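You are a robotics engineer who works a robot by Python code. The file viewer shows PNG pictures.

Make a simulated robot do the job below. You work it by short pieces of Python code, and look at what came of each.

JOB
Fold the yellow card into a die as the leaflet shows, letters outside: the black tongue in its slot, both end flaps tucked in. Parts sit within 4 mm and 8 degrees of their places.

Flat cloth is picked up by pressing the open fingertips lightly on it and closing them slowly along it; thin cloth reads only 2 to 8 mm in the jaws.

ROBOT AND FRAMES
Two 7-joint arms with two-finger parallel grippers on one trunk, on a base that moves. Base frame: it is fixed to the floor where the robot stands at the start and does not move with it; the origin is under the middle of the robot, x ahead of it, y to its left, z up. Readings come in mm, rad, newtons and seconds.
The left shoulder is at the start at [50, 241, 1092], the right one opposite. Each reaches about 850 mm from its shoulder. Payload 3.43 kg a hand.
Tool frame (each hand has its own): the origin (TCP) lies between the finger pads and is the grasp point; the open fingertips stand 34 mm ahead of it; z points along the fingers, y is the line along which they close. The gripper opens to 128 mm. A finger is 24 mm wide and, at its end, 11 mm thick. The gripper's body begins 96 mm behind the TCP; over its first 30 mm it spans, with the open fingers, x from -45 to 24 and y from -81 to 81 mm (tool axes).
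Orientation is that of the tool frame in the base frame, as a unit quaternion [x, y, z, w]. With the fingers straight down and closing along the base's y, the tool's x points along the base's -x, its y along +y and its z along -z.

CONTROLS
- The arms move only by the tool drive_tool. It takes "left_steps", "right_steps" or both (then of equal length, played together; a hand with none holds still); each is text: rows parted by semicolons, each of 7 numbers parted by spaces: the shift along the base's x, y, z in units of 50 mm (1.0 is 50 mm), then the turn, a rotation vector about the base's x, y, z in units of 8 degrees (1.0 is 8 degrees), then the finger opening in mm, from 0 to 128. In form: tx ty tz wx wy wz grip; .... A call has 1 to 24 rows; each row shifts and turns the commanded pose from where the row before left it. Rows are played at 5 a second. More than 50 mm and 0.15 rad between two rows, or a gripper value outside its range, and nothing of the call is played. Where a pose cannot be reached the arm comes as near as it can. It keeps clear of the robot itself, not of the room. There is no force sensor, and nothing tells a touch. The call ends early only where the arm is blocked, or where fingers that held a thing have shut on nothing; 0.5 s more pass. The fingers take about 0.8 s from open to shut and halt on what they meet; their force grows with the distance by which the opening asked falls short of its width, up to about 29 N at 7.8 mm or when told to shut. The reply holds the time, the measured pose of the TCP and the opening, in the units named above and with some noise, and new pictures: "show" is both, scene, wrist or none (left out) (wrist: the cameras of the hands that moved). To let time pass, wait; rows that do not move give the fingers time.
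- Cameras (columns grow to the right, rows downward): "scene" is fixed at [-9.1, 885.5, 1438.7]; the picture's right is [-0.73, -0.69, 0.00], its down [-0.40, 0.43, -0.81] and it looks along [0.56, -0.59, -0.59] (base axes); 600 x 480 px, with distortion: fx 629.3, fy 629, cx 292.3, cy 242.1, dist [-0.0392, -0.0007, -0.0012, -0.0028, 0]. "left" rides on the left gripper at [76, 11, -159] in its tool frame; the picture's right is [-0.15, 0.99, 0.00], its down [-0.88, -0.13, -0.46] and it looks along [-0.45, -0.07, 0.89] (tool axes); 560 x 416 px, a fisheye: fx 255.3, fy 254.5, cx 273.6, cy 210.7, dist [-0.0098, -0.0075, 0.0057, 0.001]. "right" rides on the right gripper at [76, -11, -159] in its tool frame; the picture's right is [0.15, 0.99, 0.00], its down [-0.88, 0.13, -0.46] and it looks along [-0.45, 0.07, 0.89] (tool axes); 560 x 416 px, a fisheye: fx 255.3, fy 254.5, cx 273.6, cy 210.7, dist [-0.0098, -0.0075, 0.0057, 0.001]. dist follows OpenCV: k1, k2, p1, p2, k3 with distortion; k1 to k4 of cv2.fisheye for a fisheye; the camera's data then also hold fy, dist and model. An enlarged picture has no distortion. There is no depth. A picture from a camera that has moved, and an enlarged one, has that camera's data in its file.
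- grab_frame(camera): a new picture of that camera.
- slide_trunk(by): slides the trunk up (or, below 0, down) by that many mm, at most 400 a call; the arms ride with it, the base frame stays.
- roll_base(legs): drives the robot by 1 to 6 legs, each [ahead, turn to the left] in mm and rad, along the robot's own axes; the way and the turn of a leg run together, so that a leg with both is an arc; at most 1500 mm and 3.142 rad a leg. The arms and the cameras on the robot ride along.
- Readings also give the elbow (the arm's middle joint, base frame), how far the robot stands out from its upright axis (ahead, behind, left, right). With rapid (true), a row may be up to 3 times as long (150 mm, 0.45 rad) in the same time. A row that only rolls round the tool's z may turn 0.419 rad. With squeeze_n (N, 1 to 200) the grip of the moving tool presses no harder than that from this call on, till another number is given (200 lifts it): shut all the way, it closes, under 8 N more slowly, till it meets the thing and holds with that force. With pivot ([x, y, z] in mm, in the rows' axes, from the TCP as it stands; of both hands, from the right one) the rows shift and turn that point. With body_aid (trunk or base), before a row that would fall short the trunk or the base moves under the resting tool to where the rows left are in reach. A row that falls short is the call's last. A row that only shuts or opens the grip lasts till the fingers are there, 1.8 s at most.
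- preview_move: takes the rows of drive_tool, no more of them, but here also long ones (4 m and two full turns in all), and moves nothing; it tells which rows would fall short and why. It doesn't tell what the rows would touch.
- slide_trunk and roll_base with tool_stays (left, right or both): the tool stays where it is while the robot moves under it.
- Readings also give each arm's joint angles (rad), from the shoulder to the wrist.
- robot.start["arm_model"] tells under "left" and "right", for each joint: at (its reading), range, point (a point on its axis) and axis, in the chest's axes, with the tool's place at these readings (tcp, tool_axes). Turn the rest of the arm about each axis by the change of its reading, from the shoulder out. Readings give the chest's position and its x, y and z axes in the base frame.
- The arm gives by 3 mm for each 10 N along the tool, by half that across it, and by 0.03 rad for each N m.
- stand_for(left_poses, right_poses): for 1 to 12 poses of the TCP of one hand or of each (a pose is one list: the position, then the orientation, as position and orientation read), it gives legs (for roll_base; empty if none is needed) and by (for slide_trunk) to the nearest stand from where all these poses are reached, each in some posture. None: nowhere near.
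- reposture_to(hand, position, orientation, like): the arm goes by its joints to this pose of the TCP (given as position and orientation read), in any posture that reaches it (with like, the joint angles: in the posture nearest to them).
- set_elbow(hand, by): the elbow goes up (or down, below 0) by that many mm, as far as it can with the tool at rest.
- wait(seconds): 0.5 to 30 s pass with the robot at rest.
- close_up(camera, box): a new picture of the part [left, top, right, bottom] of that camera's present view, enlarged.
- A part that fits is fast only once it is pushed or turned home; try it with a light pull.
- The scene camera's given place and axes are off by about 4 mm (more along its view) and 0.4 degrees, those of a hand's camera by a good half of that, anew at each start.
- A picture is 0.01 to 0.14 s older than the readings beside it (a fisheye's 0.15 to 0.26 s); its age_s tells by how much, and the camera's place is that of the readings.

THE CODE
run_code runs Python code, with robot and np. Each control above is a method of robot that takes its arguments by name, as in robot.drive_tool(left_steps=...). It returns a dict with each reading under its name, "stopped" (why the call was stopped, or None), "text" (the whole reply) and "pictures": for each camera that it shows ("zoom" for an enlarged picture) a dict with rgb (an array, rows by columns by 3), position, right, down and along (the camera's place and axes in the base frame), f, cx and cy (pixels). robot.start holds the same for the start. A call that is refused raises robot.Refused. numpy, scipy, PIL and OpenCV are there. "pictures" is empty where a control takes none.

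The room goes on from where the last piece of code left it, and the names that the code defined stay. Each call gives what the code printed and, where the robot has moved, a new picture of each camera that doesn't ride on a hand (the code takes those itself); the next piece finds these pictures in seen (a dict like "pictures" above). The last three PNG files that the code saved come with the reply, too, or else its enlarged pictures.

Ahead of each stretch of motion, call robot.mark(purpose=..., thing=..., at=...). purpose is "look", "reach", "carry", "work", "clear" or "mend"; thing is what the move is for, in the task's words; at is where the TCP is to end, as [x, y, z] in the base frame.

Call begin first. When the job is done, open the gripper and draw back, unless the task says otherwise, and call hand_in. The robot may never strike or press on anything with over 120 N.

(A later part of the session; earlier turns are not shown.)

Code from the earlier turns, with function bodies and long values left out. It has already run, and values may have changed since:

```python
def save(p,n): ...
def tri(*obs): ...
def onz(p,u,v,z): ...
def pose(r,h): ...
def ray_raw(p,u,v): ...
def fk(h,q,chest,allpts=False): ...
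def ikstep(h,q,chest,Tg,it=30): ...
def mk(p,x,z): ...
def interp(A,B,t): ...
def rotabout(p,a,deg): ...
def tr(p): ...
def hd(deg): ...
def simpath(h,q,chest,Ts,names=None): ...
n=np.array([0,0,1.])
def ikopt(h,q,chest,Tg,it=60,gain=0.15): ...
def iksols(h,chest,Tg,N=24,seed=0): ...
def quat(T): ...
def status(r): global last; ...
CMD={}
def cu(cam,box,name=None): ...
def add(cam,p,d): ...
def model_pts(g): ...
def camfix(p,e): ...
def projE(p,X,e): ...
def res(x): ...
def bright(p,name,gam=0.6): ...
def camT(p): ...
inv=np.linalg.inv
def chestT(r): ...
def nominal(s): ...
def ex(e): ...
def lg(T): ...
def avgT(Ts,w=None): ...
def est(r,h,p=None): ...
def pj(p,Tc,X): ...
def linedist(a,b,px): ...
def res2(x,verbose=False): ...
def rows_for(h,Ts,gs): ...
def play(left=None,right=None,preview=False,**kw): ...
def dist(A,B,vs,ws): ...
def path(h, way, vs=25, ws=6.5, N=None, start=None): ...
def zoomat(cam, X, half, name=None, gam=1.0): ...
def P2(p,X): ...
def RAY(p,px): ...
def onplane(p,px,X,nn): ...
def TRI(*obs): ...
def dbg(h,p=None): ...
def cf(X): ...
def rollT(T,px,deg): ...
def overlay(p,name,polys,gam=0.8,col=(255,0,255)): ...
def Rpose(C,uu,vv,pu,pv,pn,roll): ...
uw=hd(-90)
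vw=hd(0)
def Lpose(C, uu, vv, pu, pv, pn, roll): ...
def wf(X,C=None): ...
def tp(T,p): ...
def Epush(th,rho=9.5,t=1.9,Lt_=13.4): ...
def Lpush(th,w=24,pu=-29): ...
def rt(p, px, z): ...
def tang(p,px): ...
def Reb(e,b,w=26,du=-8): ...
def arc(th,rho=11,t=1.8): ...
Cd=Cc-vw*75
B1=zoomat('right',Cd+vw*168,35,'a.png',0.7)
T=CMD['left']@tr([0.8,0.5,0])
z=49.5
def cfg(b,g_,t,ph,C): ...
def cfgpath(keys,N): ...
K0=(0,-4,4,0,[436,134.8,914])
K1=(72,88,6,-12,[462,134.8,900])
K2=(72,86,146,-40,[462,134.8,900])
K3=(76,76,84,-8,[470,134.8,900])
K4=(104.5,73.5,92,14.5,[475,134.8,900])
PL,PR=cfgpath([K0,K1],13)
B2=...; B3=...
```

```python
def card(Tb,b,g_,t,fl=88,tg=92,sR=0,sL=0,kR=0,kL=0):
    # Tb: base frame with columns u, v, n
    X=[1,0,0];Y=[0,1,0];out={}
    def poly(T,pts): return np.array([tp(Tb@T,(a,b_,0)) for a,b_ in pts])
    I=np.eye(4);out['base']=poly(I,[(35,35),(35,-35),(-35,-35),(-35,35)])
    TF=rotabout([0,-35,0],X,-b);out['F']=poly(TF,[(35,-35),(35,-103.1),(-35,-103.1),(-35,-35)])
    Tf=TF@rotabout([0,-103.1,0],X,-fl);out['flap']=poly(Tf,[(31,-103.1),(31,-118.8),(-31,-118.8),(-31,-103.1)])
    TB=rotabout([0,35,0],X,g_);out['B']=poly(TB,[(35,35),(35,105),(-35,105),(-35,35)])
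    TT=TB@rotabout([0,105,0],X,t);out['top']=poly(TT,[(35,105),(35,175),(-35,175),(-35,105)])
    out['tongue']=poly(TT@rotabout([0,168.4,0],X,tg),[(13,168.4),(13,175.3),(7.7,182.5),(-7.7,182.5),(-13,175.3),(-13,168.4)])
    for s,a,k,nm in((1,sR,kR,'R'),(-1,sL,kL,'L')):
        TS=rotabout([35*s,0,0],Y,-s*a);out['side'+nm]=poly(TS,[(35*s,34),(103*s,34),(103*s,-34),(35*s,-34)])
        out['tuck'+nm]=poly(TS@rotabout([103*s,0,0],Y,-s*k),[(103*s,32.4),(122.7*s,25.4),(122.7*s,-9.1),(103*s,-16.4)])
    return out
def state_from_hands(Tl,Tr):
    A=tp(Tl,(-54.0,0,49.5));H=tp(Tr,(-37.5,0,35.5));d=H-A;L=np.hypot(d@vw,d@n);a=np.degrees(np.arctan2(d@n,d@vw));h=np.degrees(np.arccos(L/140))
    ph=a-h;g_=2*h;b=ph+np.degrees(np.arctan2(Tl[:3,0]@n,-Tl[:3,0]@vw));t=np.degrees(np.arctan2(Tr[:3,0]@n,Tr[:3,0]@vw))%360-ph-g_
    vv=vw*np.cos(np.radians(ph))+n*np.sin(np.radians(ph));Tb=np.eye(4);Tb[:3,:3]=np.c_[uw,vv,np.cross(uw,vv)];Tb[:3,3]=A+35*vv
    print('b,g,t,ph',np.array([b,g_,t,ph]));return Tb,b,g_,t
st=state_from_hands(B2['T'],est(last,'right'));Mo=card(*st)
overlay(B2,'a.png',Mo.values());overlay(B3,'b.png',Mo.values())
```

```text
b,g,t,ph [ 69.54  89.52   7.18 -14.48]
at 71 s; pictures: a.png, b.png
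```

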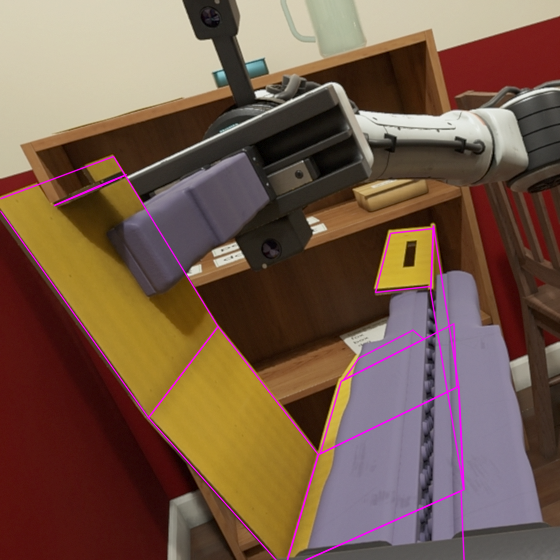

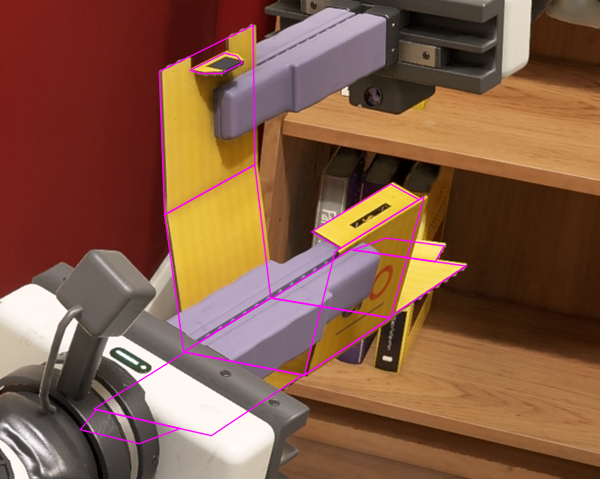

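```python
def Rrel(Tl,h,dy=0,dz=0):
    # h: height of the tongue's tip over the flap's outer face
    return Tl@mk([14.2+15.4+h,-6.75-25.0+dy,85.0+dz],[0,1,0],[0,0,-1])
Tl4,_=cfg(*K4)
robot.mark(purpose='work',thing='fold the lid over, black tongue to its slot',at=Rrel(Tl4,5)[:3,3].round().tolist())
K2=(72,86,144,-40,[462,134.8,900])
PL,PR=cfgpath([K1,K2],16)
if play(left=PL,right=PR,preview=True):
    play(left=PL,right=PR)
    B2=zoomat('left',np.array(K1[4])+n*50+vw*20,80,'a.png',0.7)
    st=state_from_hands(B2['T'],est(last,'right'))
    B3=zoomat('scene',np.array(K1[4])+n*40,70,'c.png',0.8)
```

```text
len 13.5
every row is in reach
t 75.3 stopped None chest [-0.8, 1.0, 992.8]
left [455.3 183.5 973.7] w 0.8 [ 40.  54. -22.  94. 146. -74. 136.] err [-0.38 -0.8   0.49] rot [0.0, -0.32, -0.0]
right [502.4  99.8 921.8] w 0.9 [  52.   19.  -46.   87.  -62.   49. -160.] err [1.89 0.8  0.46] rot [0.09, 0.02, -0.07]
b,g,t,ph [ 71.84  84.68 145.09 -39.87]
at 75 s; pictures: scene, a.png, c.png
```

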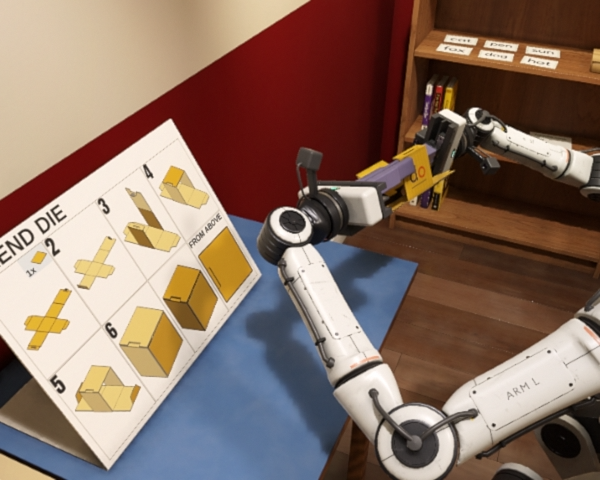

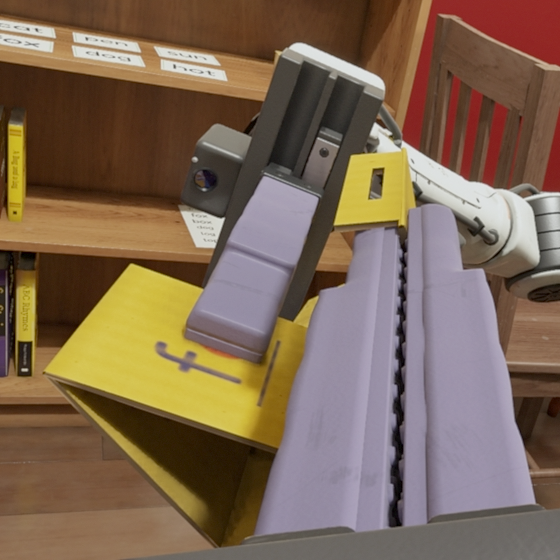

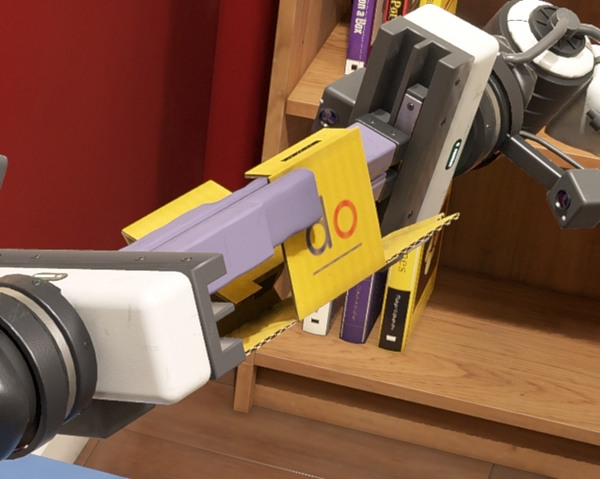

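```python
K2b=(72,82,92,-20,[468,134.8,895]);K3=(84,71,86,-2,[474,134.8,892]);K4=(107,69,94,12,[480,134.8,892])
for ka,kb in((K2,K2b),(K2b,K3),(K3,K4)):
  for t in np.linspace(0,1,6)[1:]:
    k=np.r_[ka[:4],ka[4]]*(1-t)+np.r_[kb[:4],kb[4]]*t;Tl,Tr=cfg(*k[:4],k[4:]);print(tp(inv(Tl)@Tr,(25,-14.2,35.5)),tp(inv(Tl)@Tr,(32.5,0,35.5)))
```

```text
[-47.27 -40.32  49.8 ] [-36.66 -28.26  49.8 ]
[-36.61 -35.34  49.8 ] [-23.86 -25.58  49.8 ]
[-25.03 -32.62  49.8 ] [-10.63 -25.52  49.8 ]
[-12.99 -32.29  49.8 ] [  2.52 -28.12  49.8 ]
[ -0.97 -34.39  49.8 ] [ 15.06 -33.31  49.8 ]
[  3.04 -35.24  49.8 ] [ 19.08 -34.45  49.8 ]
[  7.08 -36.    49.8 ] [ 23.13 -35.48  49.8 ]
[ 11.14 -36.65  49.8 ] [ 27.2  -36.42  49.8 ]
[ 15.22 -37.2   49.8 ] [ 31.28 -37.25  49.8 ]
[ 19.31 -37.65  49.8 ] [ 35.36 -37.98  49.8 ]
[ 20.6 -31.8  49.8] [ 36.6 -30.5  49.8]
[ 21.43 -26.    49.8 ] [ 37.22 -23.09  49.8 ]
[ 21.82 -20.31  49.8 ] [ 37.24 -15.81  49.8 ]
[ 21.8  -14.74  49.8 ] [36.69 -8.71 49.8 ]
[21.4  -9.32 49.8 ] [35.6  -1.82 49.8 ]
at 75 s; pictures: none, as the robot has not moved
```

```python
PL,PR=cfgpath([K2,K2b,K3,K4],13)
Tl=PL[-1][0];PR[-1]=(Rrel(Tl,5),0);PR+=[PR[-1]]*2;PL+=[PL[-1]]*2
def look():
    global B1,B2
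    X=tp(CMD['left'],(18,-7,49.5))
    B1=zoomat('right',X,27,'a.png',0.6);B2=zoomat('left',X,27,'b.png',0.6);dbg('left',B2);dbg('right',B1)
if play(left=PL,right=PR,preview=True):
    play(left=PL,right=PR);look()
    st=state_from_hands(B2['T'],B1['T'])
    B3=zoomat('scene',tp(CMD['left'],(18,-7,49.5)),40,'c.png',0.8)
```

```text
len 7.749999999999997
every row is in reach
t 78.3 stopped None chest [-0.7, 1.0, 992.8]
left [450.7 184.  938.3] w 0.8 [ 34.  52. -18.  95. 142. -75. 118.] err [ 0.17 -0.3  -0.91] rot [0.17, 0.1, -0.06]
right [485.2  98.5 971.8] w 0.9 [  58.   23.  -49.   94.  -61.   44. -136.] err [ 0.02 -0.8   0.88] rot [0.07, 0.02, -0.33]
in cmd tool frame: fk [-0.03  0.07  0.19 -0.06 -0.27 -0.12] read [-0.9  -0.25  0.3  -0.05 -0.17 -0.1 ] cam [ 0.07 -0.91 -0.83  0.04 -0.17 -0.17]
in cmd tool frame: fk [-0.46  0.16 -1.33 -0.1  -0.26  0.01] read [ 0.05  0.88 -0.8  -0.1  -0.32  0.02] cam [ 0.31  0.3   0.01 -0.11 -0.2   0.02]
b,g,t,ph [106.28  72.04  91.79  11.15]
at 78 s; pictures: scene, a.png, b.png, c.png
```

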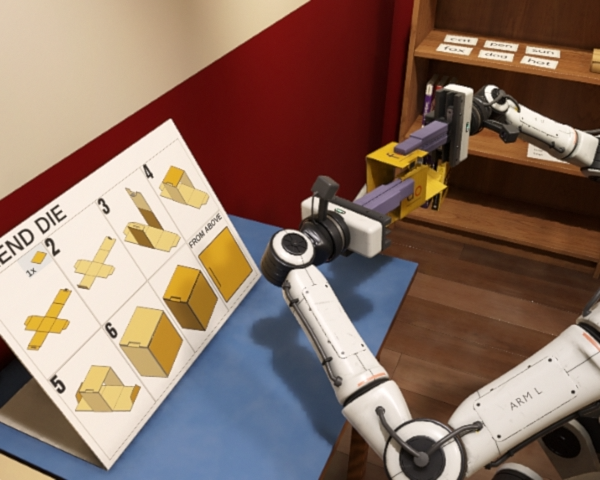

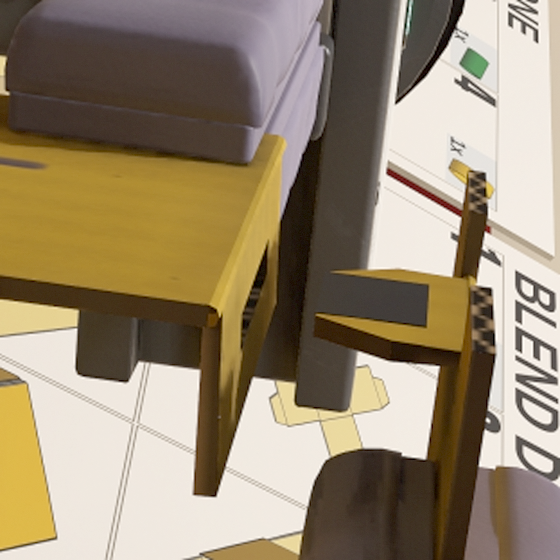

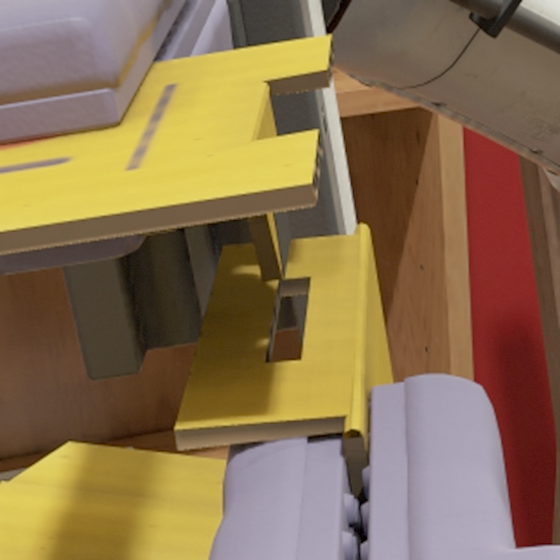

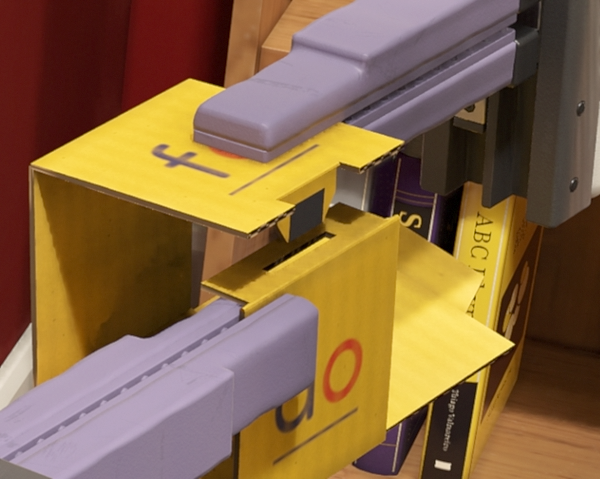

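```python
z=49.5
print('tongue tip',rt(B2,(263,281),z-7.7),rt(B2,(279,279),z-7.7))
print('slot',rt(B2,(267,362),z-14.5),rt(B2,(302,359),z-14.5),rt(B2,(280,280),z+14.5),rt(B2,(310,278),z+14.5))
print('ears',rt(B2,(313,185),z-35),rt(B2,(331,35),z+35),rt(B2,(317,129),z-14.4),rt(B2,(326,72),z+14.4))
zr=35.5
a=rt(B1,(315,337),zr-7.7);b=rt(B1,(316,318),zr-7.7);print('R tongue',a,b,'root',rt(B1,(460,366),zr-13),'ear',rt(B1,(472,351),zr-35),rt(B1,(470,171),zr+35))
print('R flap tip out',rt(B1,(217,496),zr-31),'F outer',rt(B1,(209,306),zr-35),rt(B1,(274,135),zr+35))
print('stereo z', tp(inv(B2['T']),TRI((B2,(313,185)),(B3,(243,233)))[0]),tp(inv(B2['T']),TRI((B2,(174,432)),(B3,(202,282)))[0]))
```

```text
tongue tip [21.38 -7.95 41.8 ] [21.35 -6.37 41.8 ]
slot [15.41 -8.25 35.  ] [15.21 -4.89 35.  ] [15.17 -8.4  64.  ] [14.91 -5.16 64.  ]
ears [36.13  0.34 14.5 ] [36.26  0.1  84.5 ] [36.35  0.07 35.1 ] [36.05  0.06 63.9 ]
R tongue [ 23.99 -13.96  27.8 ] [ 25.73 -14.07  27.8 ] root [24.73 -0.8  22.5 ] ear [32.3  -0.99  0.5 ] [32.39 -0.76 70.5 ]
R flap tip out [ 16.18 -19.76   4.5 ] F outer [ 32.88 -21.51   0.5 ] [ 33.1  -21.99  70.5 ]
stereo z [35.97  0.2  15.65] [ 14.56 -16.38  21.73]
at 78 s; pictures: none, as the robot has not moved
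```

```python
Tl=CMD['left']
robot.mark(purpose='work',thing='push the black tongue into its slot',at=Rrel(Tl,-13)[:3,3].round().tolist())
play(right=[(Rrel(Tl,h,0.5),0) for h in (3,1,0,0)]);look()
```

```text
t 79.2 stopped None chest [-0.7, 1.0, 992.8]
left [450.6 184.1 938.3] w 0.8 [ 34.  52. -18.  95. 142. -75. 118.] err [ 0.07 -0.2  -0.91] rot [0.17, 0.1, -0.06]
right [483.7  99.4 965.3] w 0.9 [  57.   23.  -49.   94.  -61.   44. -137.] err [-0.54  0.1  -0.68] rot [0.07, 0.11, -0.25]
in cmd tool frame: fk [-0.03  0.07  0.19 -0.06 -0.27 -0.12] read [-0.91 -0.15  0.2  -0.05 -0.17 -0.1 ] cam [ 0.13 -0.91 -1.01  0.05 -0.15 -0.13]
in cmd tool frame: fk [-0.03 -1.14 -0.59 -0.07 -0.19  0.08] read [ 0.48 -0.72  0.1  -0.09 -0.24  0.11] cam [ 0.81 -0.19  0.64 -0.13 -0.1   0.07]
at 79 s; pictures: scene, a.png, b.png
```

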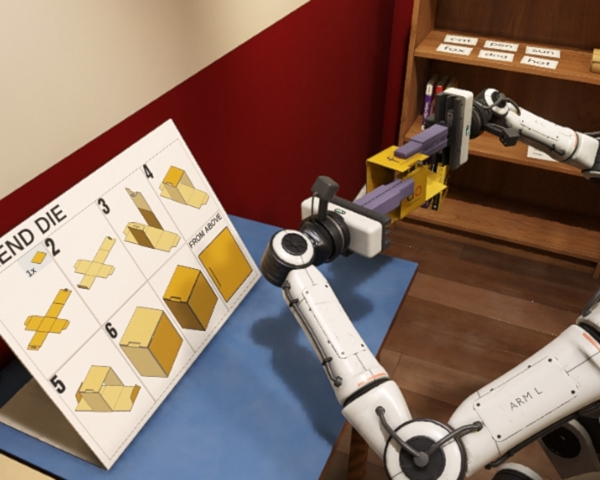

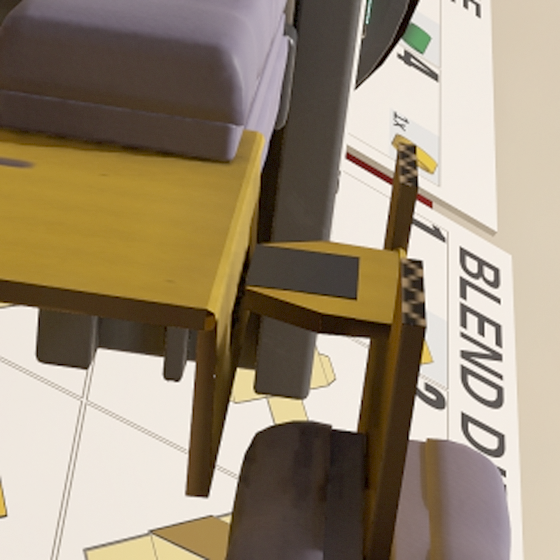

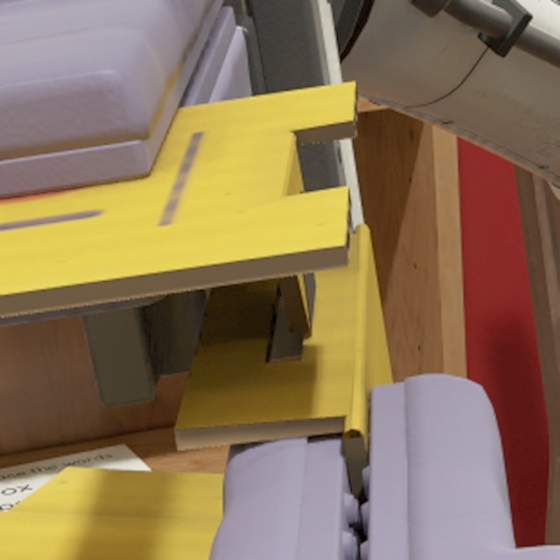

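```python
print('tongue tip',rt(B2,(293,336),z-7.7),rt(B2,(310,334),z-7.7),'ear',rt(B2,(346,246),z-35))
play(right=[(Rrel(Tl,0.3,-0.6),0),(Rrel(Tl,0,-1.0),0),(Rrel(Tl,0,-1.0),0)]);look()
```

```text
tongue tip [15.52 -5.99 41.8 ] [15.47 -4.31 41.8 ] ear [30.73  2.22 14.5 ]
t 79.9 stopped None chest [-0.7, 1.0, 992.8]
left [450.6 184.2 938.5] w 0.8 [ 34.  52. -18.  95. 142. -75. 118.] err [ 0.07 -0.1  -0.71] rot [0.17, 0.21, -0.06]
right [484.6  97.9 964.2] w 0.9 [  57.   22.  -49.   93.  -61.   44. -137.] err [-1.14 -1.4  -1.65] rot [0.07, 0.11, -0.25]
in cmd tool frame: fk [ 0.6  -0.13  0.19 -0.01 -0.12 -0.15] read [-0.71 -0.13  0.1  -0.05 -0.17 -0.21] cam [ 0.39 -0.91 -0.98  0.08 -0.12 -0.1 ]
in cmd tool frame: fk [ 0.6  -0.32 -0.27 -0.12 -0.06  0.12] read [ 0.99 -1.74 -1.4  -0.09 -0.24  0.11] cam [ 0.29 -1.25 -0.37 -0.16 -0.11  0.07]
at 80 s; pictures: scene, a.png, b.png
```

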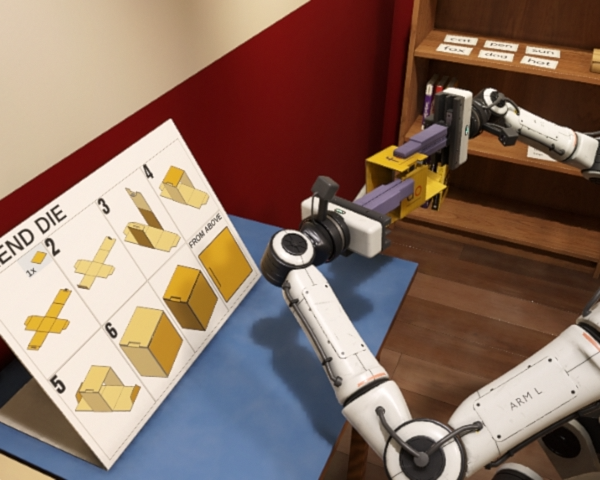

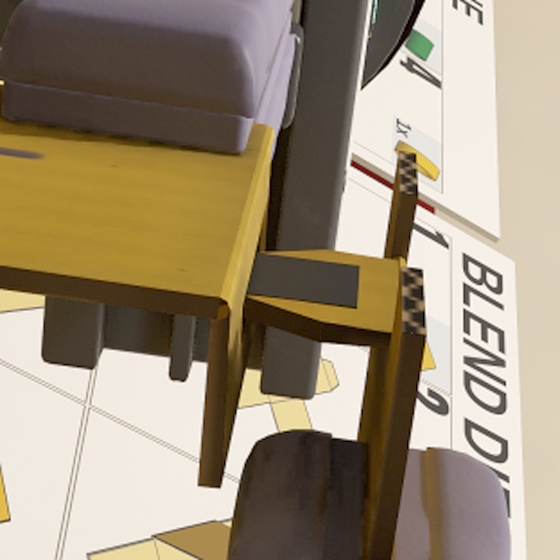

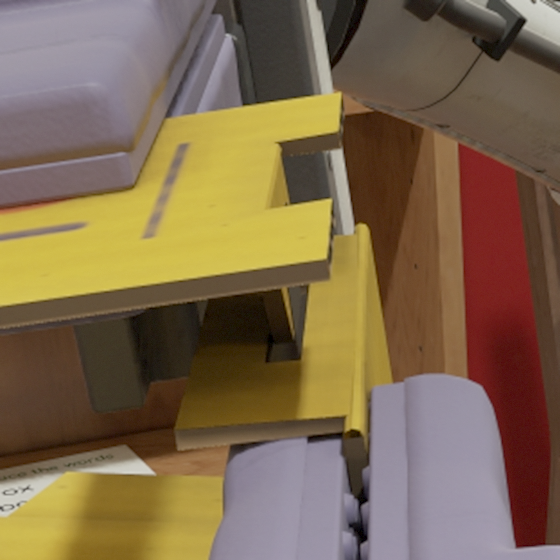

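```python
print('ear',rt(B2,(327,259),z-35))
play(right=[(Rrel(Tl,h,-1.4),0) for h in (-1.5,-4,-7,-10,-12,-13,-13)]);look()
```

```text
ear [29.88  0.48 14.5 ]
t 81.4 stopped None chest [-0.7, 1.0, 992.8]
left [450.3 185.4 938. ] w 0.8 [ 34.  52. -18.  95. 142. -75. 118.] err [-0.23  1.1  -1.21] rot [0.22, 0.27, -0.12]
right [485.5  99.9 952.7] w 0.9 [  56.   22.  -49.   93.  -61.   44. -139.] err [ 0.5   0.6  -0.16] rot [0.16, 0.19, -0.01]
in cmd tool frame: fk [-0.11  0.   -0.34  0.01 -0.36 -0.12] read [-1.23  0.13 -1.1  -0.1  -0.23 -0.27] cam [-0.46 -0.98 -1.35  0.11 -0.25 -0.22]
in cmd tool frame: fk [-0.59 -0.61 -0.33 -0.14 -0.05  0.12] read [-0.51 -0.12  0.6  -0.16  0.01  0.19] cam [-1.01 -0.59  0.01 -0.21 -0.03  0.14]
at 81 s; pictures: scene, a.png, b.png
```

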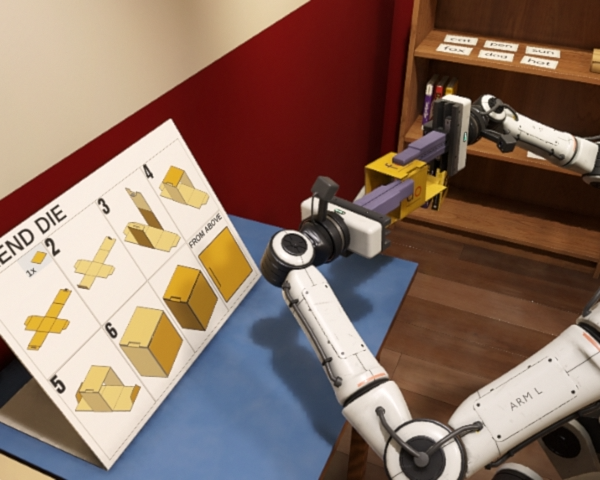

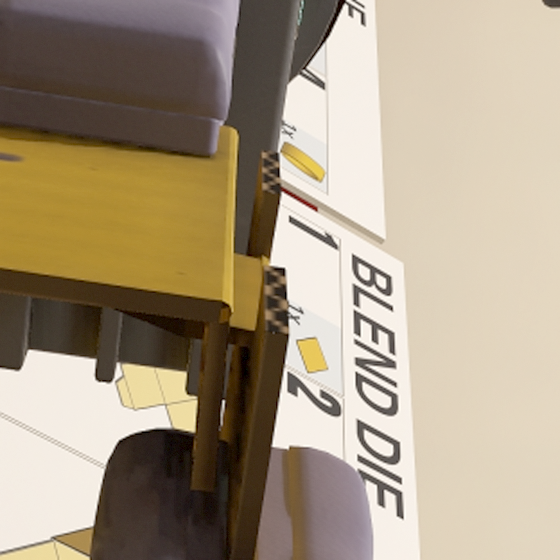

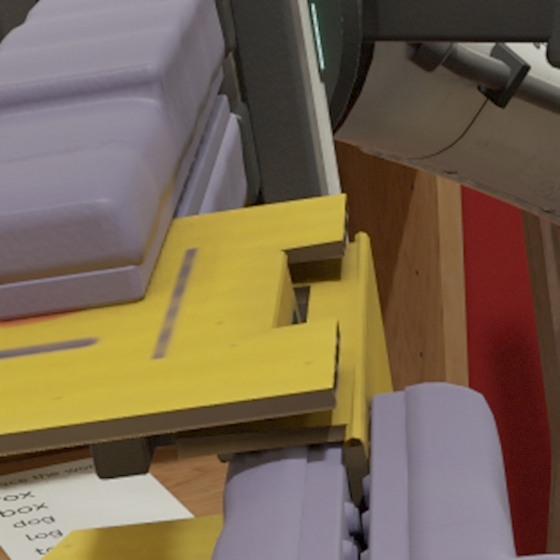

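```python
print('ear',rt(B2,(334,389),z-35))
play(right=[(Rrel(Tl,h,-1.0),0) for h in (-14.5,-16,-17,-17,-17)]);look()
```

```text
ear [19.37 -0.68 14.5 ]
t 82.5 stopped None chest [-0.7, 1.0, 992.8]
left [450.1 185.1 937.6] w 0.8 [ 34.  52. -18.  95. 142. -75. 118.] err [-0.43  0.8  -1.61] rot [0.57, 0.27, -0.02]
right [485.  100.1 950.1] w 0.9 [  55.   22.  -48.   93.  -61.   44. -140.] err [0.74 0.8  1.19] rot [0.56, 0.27, -0.11]
in cmd tool frame: fk [-1.34 -0.2   0.21  0.   -0.57 -0.33] read [-1.65  0.29 -0.8   0.02 -0.57 -0.27] cam [-0.49 -1.04  0.24  0.05 -0.41 -0.32]
in cmd tool frame: fk [-0.72  1.24 -0.7  -0.43 -0.08  0.12] read [-0.64  1.25  0.8  -0.57 -0.06  0.27] cam [-0.65  1.51 -0.2  -0.48  0.    0.15]
at 83 s; pictures: scene, a.png, b.png
```

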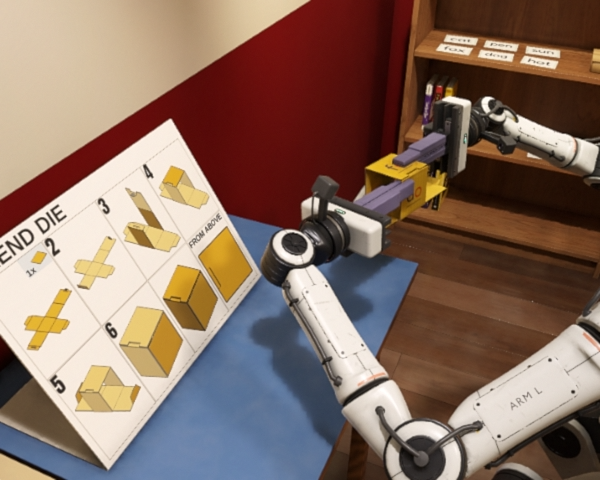

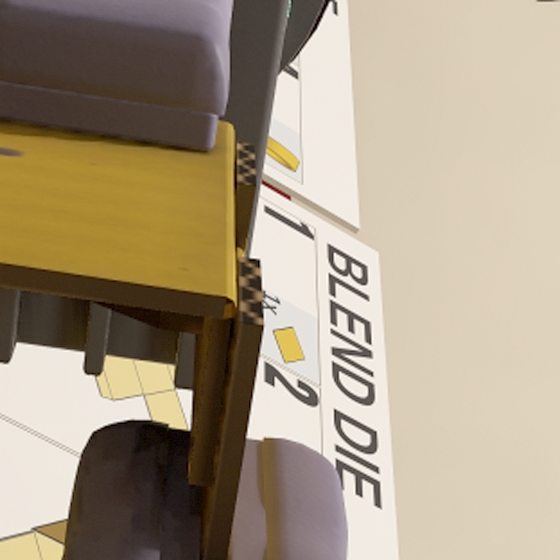

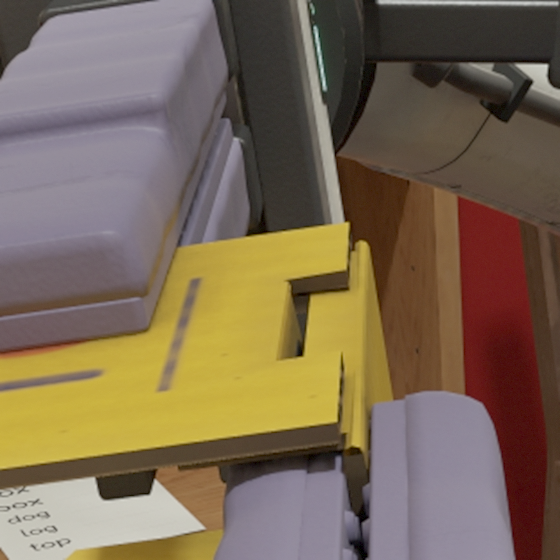

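```python
print('ear',rt(B2,(337,421),z-35))
play(right=[(Rrel(Tl,h,-1.0),0) for h in (-15,-13,-12,-12,-12)]);look()
```

```text
ear [17.25 -0.77 14.5 ]
t 83.6 stopped None chest [-0.7, 1.0, 992.8]
left [451.1 184.1 940.2] w 0.8 [ 34.  52. -18.  95. 142. -75. 118.] err [ 0.57 -0.2   0.99] rot [0.06, 0.1, 0.05]
right [485.1  99.6 952.5] w 0.9 [  56.   22.  -49.   93.  -61.   44. -139.] err [ 0.41  0.3  -1.39] rot [-0.0, -0.05, -0.08]
in cmd tool frame: fk [ 1.28 -0.22 -0.19  0.04 -0.07 -0.06] read [ 1.03 -0.48  0.2   0.06 -0.05 -0.1 ] cam [ 1.84  0.27  0.15 -0.08  0.02 -0.14]
in cmd tool frame: fk [-0.87 -1.93 -0.48 -0.01 -0.12  0.06] read [-0.53 -1.35  0.3  -0.   -0.08 -0.05] cam [-0.81 -1.79 -1.13 -0.19 -0.14  0.05]
at 84 s; pictures: scene, a.png, b.png
```

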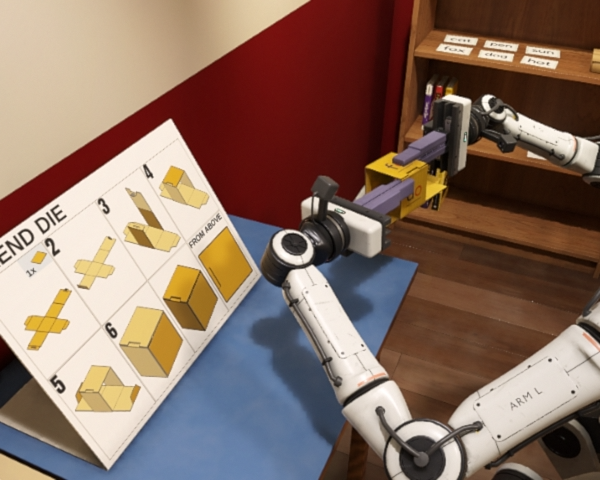

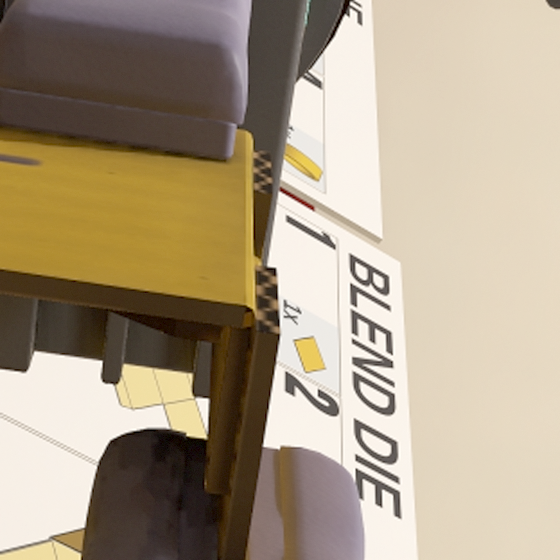

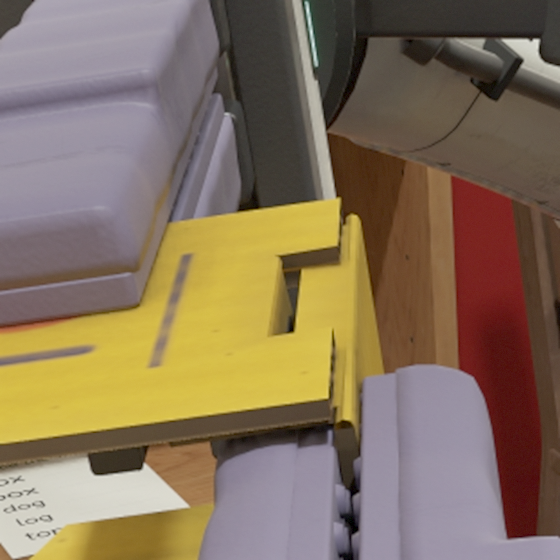

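```python
Cx=np.array([480,135,878.])
Rx=Rpose(Cx,uw,vw,35.5,-2.5,70,180)
Lg=mk(Cx+n*40,uw,-n)
robot.mark(purpose='reach',thing='walls of the die',at=Lg[:3,3].round().tolist())
def Lpitch(a,pu,pv,pn):
    a=np.radians(a);return mk(Cx+uw*pu+vw*pv+n*pn,n*np.cos(a)+uw*np.sin(a),uw*np.cos(a)-n*np.sin(a))
PL=[(Tl,0),(Tl,14)]
PL+=path('left',[(Tl@tr([0,0,-26]),14),(Lpitch(10,-86,-24,56),24),(Lpitch(45,-84,-4,56),90),(Lpitch(90,-60,0,46),110)],start=PL[-1],vs=16,ws=7.5);PL+=[PL[-1]]
Tr=Rrel(Tl,-14,-1.0)
PR=[(Tr,0)]*6+path('right',[(Rx,0)],start=(Tr,0),N=5);PR+=[PR[-1]]*(len(PL)-len(PR))
print(len(PL),wf(Tl[:3,3],Cx),wf(Tr[:3,3],Cx))
if play(left=PL,right=PR,preview=True):
    play(left=PL,right=PR)
    B1=zoomat('right',Cx+n*35,85,'a.png',0.7);B2=zoomat('left',Cx+n*45,80,'b.png',0.7);dbg('left',B2);dbg('right',B1)
    B3=zoomat('scene',Cx+n*40,70,'c.png',0.8)
```

```text
20 [-49.3  -29.47  61.21] [35.7   4.52 73.9 ]
every row is in reach
t 88.3 stopped None chest [-0.8, 1.1, 992.0]
left [479.  194.4 925.5] w 109.8 [ 106.   37.  -82.   89.  103. -108.  144.] err [-1.  -0.6  1.5] rot [0.0, 0.0, -0.0]
right [474.9  98.1 947.9] w 0.9 [  55.   23.  -49.   95.  -62.   43. -143.] err [-2.6 -1.4 -0.1] rot [0.0, -0.24, 0.08]
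in cmd tool frame: fk [ 0.79 -0.64 -1.12  0.04  0.02  0.03] read [ 0.6  1.  -1.5 -0.   0.   0. ] cam [ 0.   -0.35 -0.15  0.03  0.12 -0.1 ]
in cmd tool frame: fk [ 1.41  0.06 -0.35  0.04 -0.   -0.16] read [ 2.6  -0.1  -1.4   0.    0.08 -0.24] cam [ 1.44 -0.72 -0.48  0.08  0.   -0.16]
at 88 s; pictures: scene, a.png, b.png, c.png
```

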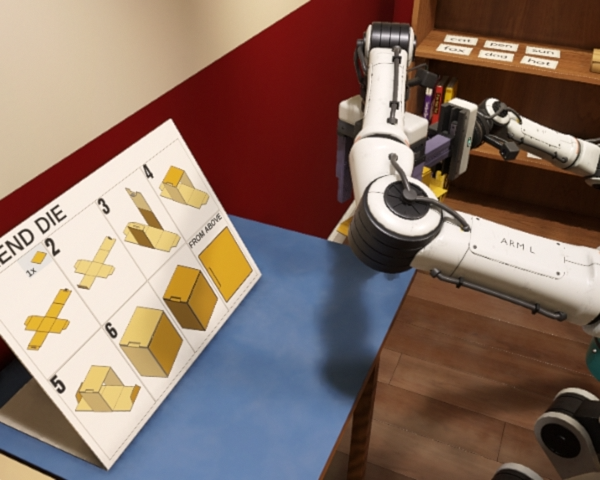

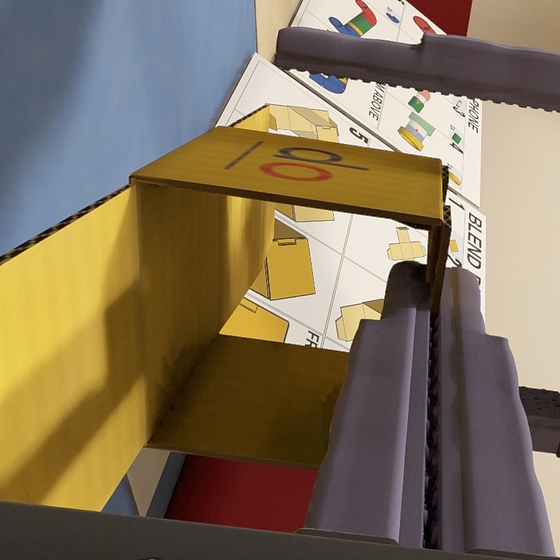

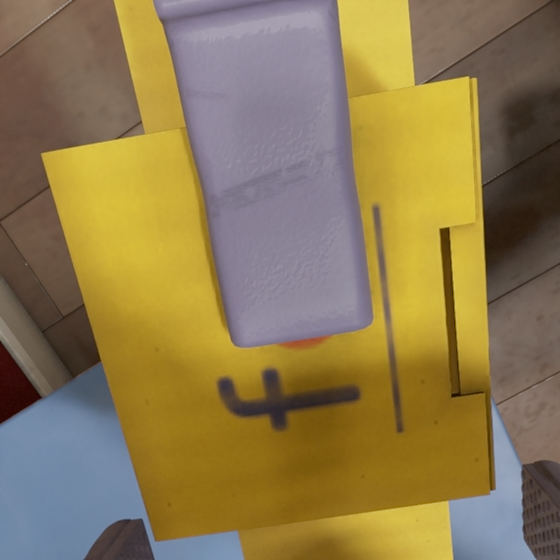

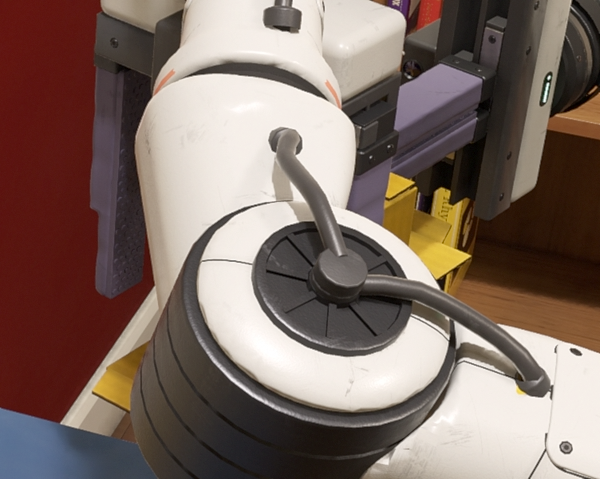

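```python
for k,px in [('F/base',(131,181)),('base/B',(147,447)),('Ftop',(441,222))]: print(k,wf(tp(B1['T'],rt(B1,px,0.5)),Cx))
Q=[wf(onplane(B2,px,Cx+n*70.8,n),Cx) for px in [(41,154),(469,77),(489,495),(155,541)]];print(np.array(Q),np.mean(Q,0))
c=np.mean(Q,0)
Lg=mk(Cx+n*39+uw*c[0]+vw*(c[1]-0.4),uw,-n)
PL=path('left',[(tr(-uw*18+n*2)@Lg,104),(Lg,88)],vs=16);PL+=[(Lg,80),(Lg,80)]
if play(left=PL,preview=True):
    play(left=PL)
    B1=zoomat('right',Cx+n*35,85,'a.png',0.7);B2=zoomat('left',Cx+n*55,95,'b.png',0.7);dbg('left',B2);dbg('right',B1)
```

```text
F/base [ 35.7  -36.62  -0.7 ]
base/B [35.68 33.32  0.25]
Ftop [ 35.66 -37.57  67.99]
[[ 36.06  34.27  70.8 ]
 [ 36.05 -36.25  70.8 ]
 [-33.93 -36.03  70.8 ]
 [-33.75  34.28  70.8 ]] [ 1.11 -0.93 70.8 ]
every row is in reach
t 90.4 stopped None chest [-0.2, 0.0, 993.0]
left [478.4 134.5 917.9] w 79.8 [ 109.   30.  -87.   87.  106. -102.  150.] err [-0.27  0.61  0.9 ] rot [-0.16, -0.32, -0.08]
right [474.9  98.  947.8] w 0.9 [  54.   23.  -49.   95.  -62.   43. -143.] err [-2.6 -1.5 -0.2] rot [0.0, -0.24, 0.08]
in cmd tool frame: fk [ 0.22  0.54 -1.61  0.3   0.13 -0.01] read [-0.61  0.27 -0.9   0.32  0.16  0.08] cam [-0.3   1.13 -0.64  0.15  0.07  0.08]
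in cmd tool frame: fk [ 0.78 -1.07 -0.57  0.06 -0.09 -0.03] read [ 2.6  -0.2  -1.5   0.    0.08 -0.24] cam [ 1.33 -0.76 -0.58  0.09  0.   -0.13]
at 90 s; pictures: scene, a.png, b.png
```

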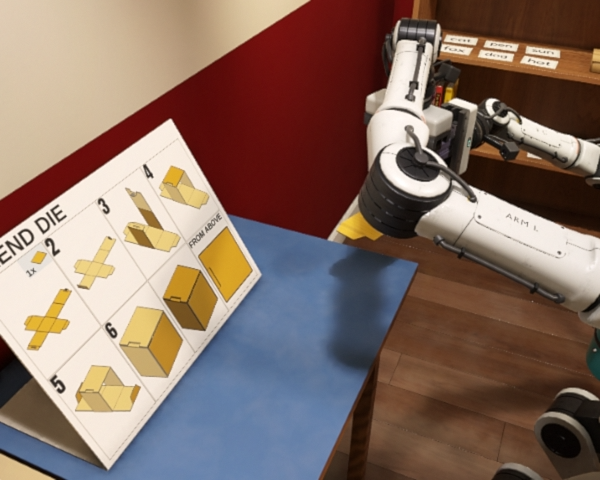

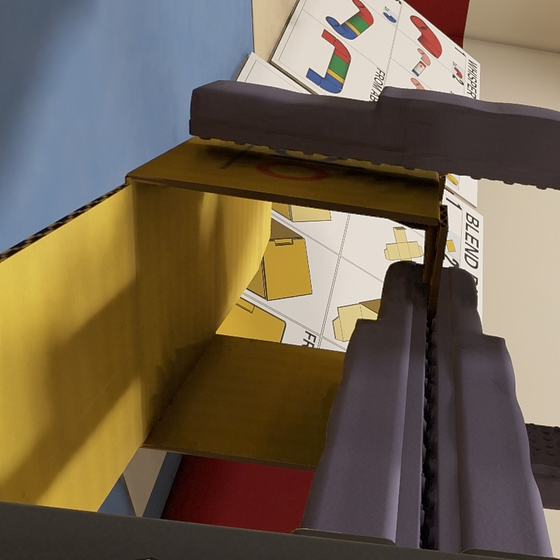

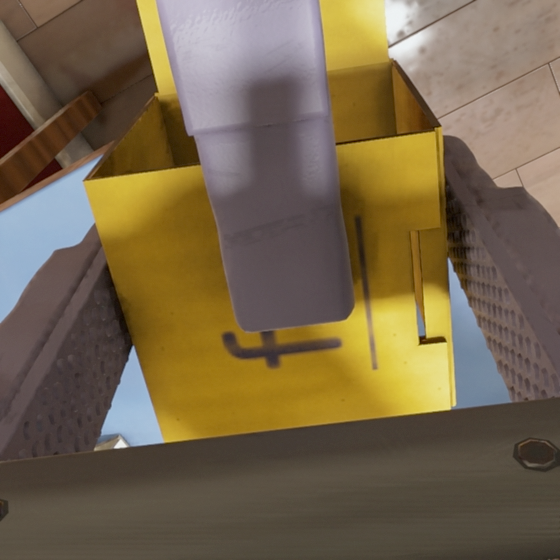

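```python
for px in [(83,180),(442,128)]: print(rt(B2,px,-31.0))
for px in [(156,94),(392,61)]: print(rt(B2,px,39.2))
play(left=[(Lg,0),(Lg,0),(Lg,0)],squeeze_n=10)
B1=zoomat('right',Cx+n*35,85,'a.png',0.7);B2=zoomat('left',Cx+n*55,95,'b.png',0.7);dbg('left',B2);dbg('right',B1)
```

```text
[ 35.07 -36.44 -31.  ]
[ 35.14  34.94 -31.  ]
[ 35.16 -34.82  39.2 ]
[34.41 34.17 39.2 ]
t 92.2 stopped None chest [-0.2, 0.0, 993.0]
left [478.6 135.  918.4] w 71.5 [ 109.   30.  -87.   87.  106. -102.  150.] err [-0.07  1.11  1.4 ] rot [-0.08, -0.24, -0.0]
right [474.6  98.2 947.8] w 0.9 [  54.   23.  -49.   95.  -62.   44. -143.] err [-2.9 -1.3 -0.2] rot [0.0, -0.16, 0.16]
in cmd tool frame: fk [ 0.1  -0.54 -1.22  0.14  0.18 -0.1 ] read [-1.11  0.07 -1.4   0.24  0.08  0.  ] cam [ 0.44  0.22 -0.67  0.16  0.13 -0.01]
in cmd tool frame: fk [ 1.71 -0.95  0.17  0.07  0.1  -0.03] read [ 2.9  -0.2  -1.3  -0.    0.16 -0.16] cam [ 2.51 -0.47 -0.15  0.06  0.18 -0.06]
at 92 s; pictures: scene, a.png, b.png
```

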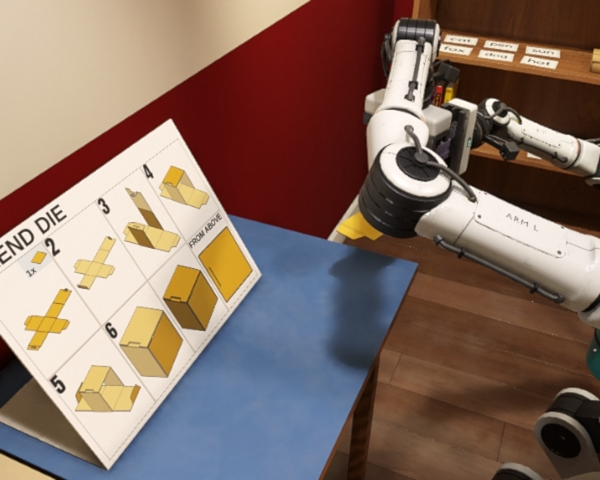

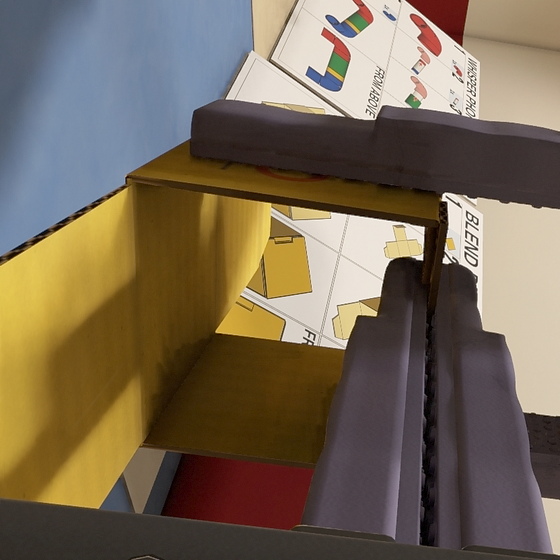

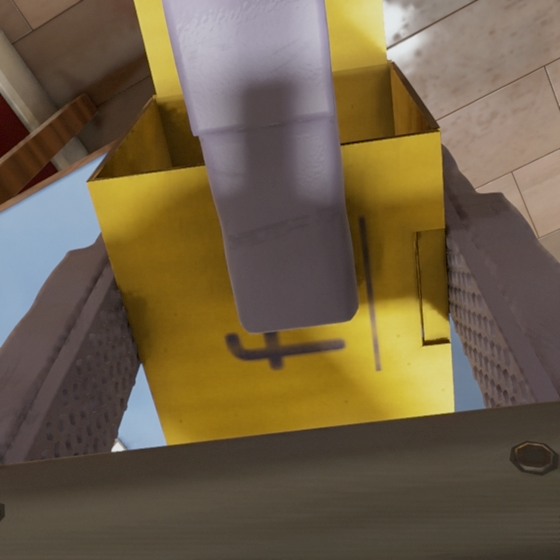

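```python
Lh=rotabout(Lg[:3,3],n,-90)@Lg
Ce=Lg[:3,3]-n*39
def Spose(sg,s,h,roll,pv=34,C=None):
    # sg=+1: the side toward +x, -1: toward -x; s outward from that side's crease, h up; roll in the folding sense
    C=Ce if C is None else C
    o=vw*sg;a=np.radians(roll)
    return mk(C+o*(35+s)+n*h+uw*pv,o*np.cos(a)+n*np.sin(a),-uw)
Rk=Spose(-1,88,-1,0,36)
robot.mark(purpose='reach',thing='first end flap',at=Rk[:3,3].round().tolist())
PR=[(Rx,16)]+path('right',[(tr(uw*48)@Rx,16),(Spose(-1,10,68,0,104),24),(Spose(-1,60,48,0,104),32)],start=(Rx,16),N=10)
PR+=path('right',[(Spose(-1,80,40,0,104),32),(Spose(-1,88,-1,0,92),32),(Rk,30)],start=PR[-1],N=10);PR+=[PR[-1]]*2
PL=[(Lg,0)]*4+path('left',[(Lh,0)],N=14);PL+=[PL[-1]]*(len(PR)-len(PL))
# clearance of the right fingers from the card and left fingers
def boxpts(Tl,**k):
    Tb=Tl@mk([0,0,39],[1,0,0],[0,0,-1]);Mo=card(Tb,90,90,90,**k);out=[]
    for Pq in Mo.values():
        if len(Pq)==4:
            for a in np.linspace(0,1,15):
                for b in np.linspace(0,1,15): out.append((Pq[0]*(1-a)+Pq[1]*a)*(1-b)+(Pq[3]*(1-a)+Pq[2]*a)*b)
    for sy in(-1,1):
        for xx in(-12,0,12):
            for zz in np.linspace(-96,34,20): out+=[tp(Tl,(xx,sy*(55 if zz<-8 else 48),zz)),tp(Tl,(xx,sy*37,zz))]
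    return np.array(out)
def clear(Tr,w,X):
    q=(X-Tr[:3,3])@Tr[:3,:3];q[:,1]=np.abs(q[:,1]);m=1e9
    for lo,hi in [((-12,w/2,-8),(12,w/2+12,34)),((-12,w/2,-96),(12,w/2+19,-8)),((-45,0,-160),(24,81,-96))]:
        m=min(m,np.linalg.norm(np.maximum(0,np.maximum(lo-q,q-hi)),axis=1).min())
    return round(m,1)
print([clear(a[0],a[1],boxpts(b[0])) for a,b in zip(PR,PL)])
play(left=PL,right=PR,preview=True)
```

```text
[np.float64(7.7), np.float64(8.0), np.float64(8.0), np.float64(9.4), np.float64(18.9), np.float64(28.5), np.float64(37.4), np.float64(30.6), np.float64(24.3), np.float64(20.9), np.float64(20.0), np.float64(16.6), np.float64(12.7), np.float64(2.4), np.float64(5.3), np.float64(17.3), np.float64(17.4), np.float64(15.1), np.float64(14.4), np.float64(14.2), np.float64(14.0), np.float64(14.0), np.float64(14.0)]
every row is in reach
at 92 s; pictures: scene
```

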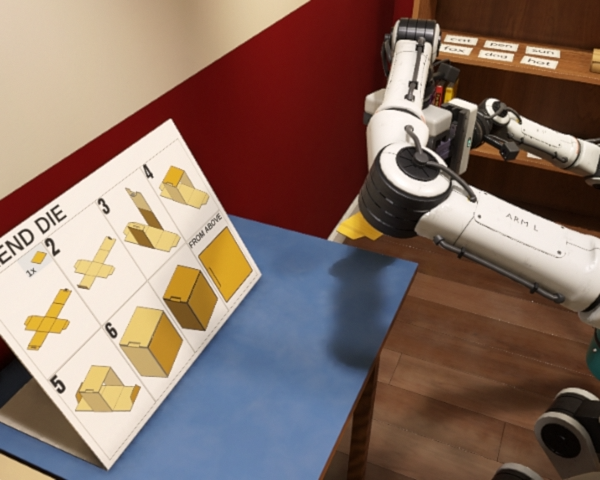

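```python
PL=[(Lg,0)]*4+path('left',[(Lh,0)],N=10);PL+=[PL[-1]]*(len(PR)-len(PL))
print([float(clear(a[0],a[1],boxpts(b[0]))) for a,b in zip(PR,PL)])
if play(left=PL,right=PR,preview=True):
    play(left=PL,right=PR)
    B1=zoomat('right',Ce-vw*105,60,'a.png',0.7);B2=zoomat('left',Ce-vw*65+n*20,85,'b.png',0.7);dbg('left',B2);dbg('right',B1)
    B3=zoomat('scene',Ce+n*20,70,'c.png',0.8)
```

```text
[7.7, 8.0, 8.0, 9.4, 18.5, 28.6, 37.4, 30.6, 25.0, 25.1, 20.0, 20.0, 27.2, 33.3, 29.7, 29.2, 21.6, 15.1, 14.4, 14.2, 14.0, 14.0, 14.0]
every row is in reach
t 97.4 stopped None chest [-0.3, 0.5, 992.3]
left [477.1 133.3 917.6] w 71.0 [ 107.   29.  -85.   87.  105. -104.   60.] err [-1.57 -0.59  0.6 ] rot [-0.0, 0.11, -0.11]
right [353.9  99.2 875.1] w 32.1 [  39.   33.  -56.  119.  -74.   30. -139.] err [-1.77  1.31 -1.9 ] rot [0.16, 0.08, -0.08]
in cmd tool frame: fk [ 0.12 -0.36  0.14  0.02  0.08  0.1 ] read [ 1.57 -0.59 -0.6  -0.    0.11  0.11] cam [ 1.16 -0.43  0.32  0.06  0.17  0.06]
in cmd tool frame: fk [ 0.06 -1.93  1.38 -0.06 -0.07  0.08] read [ 1.77 -1.9   1.31 -0.16 -0.08  0.08] cam [ 2.83 -1.29  0.67 -0.12  0.06  0.09]
at 97 s; pictures: scene, a.png, b.png, c.png
```

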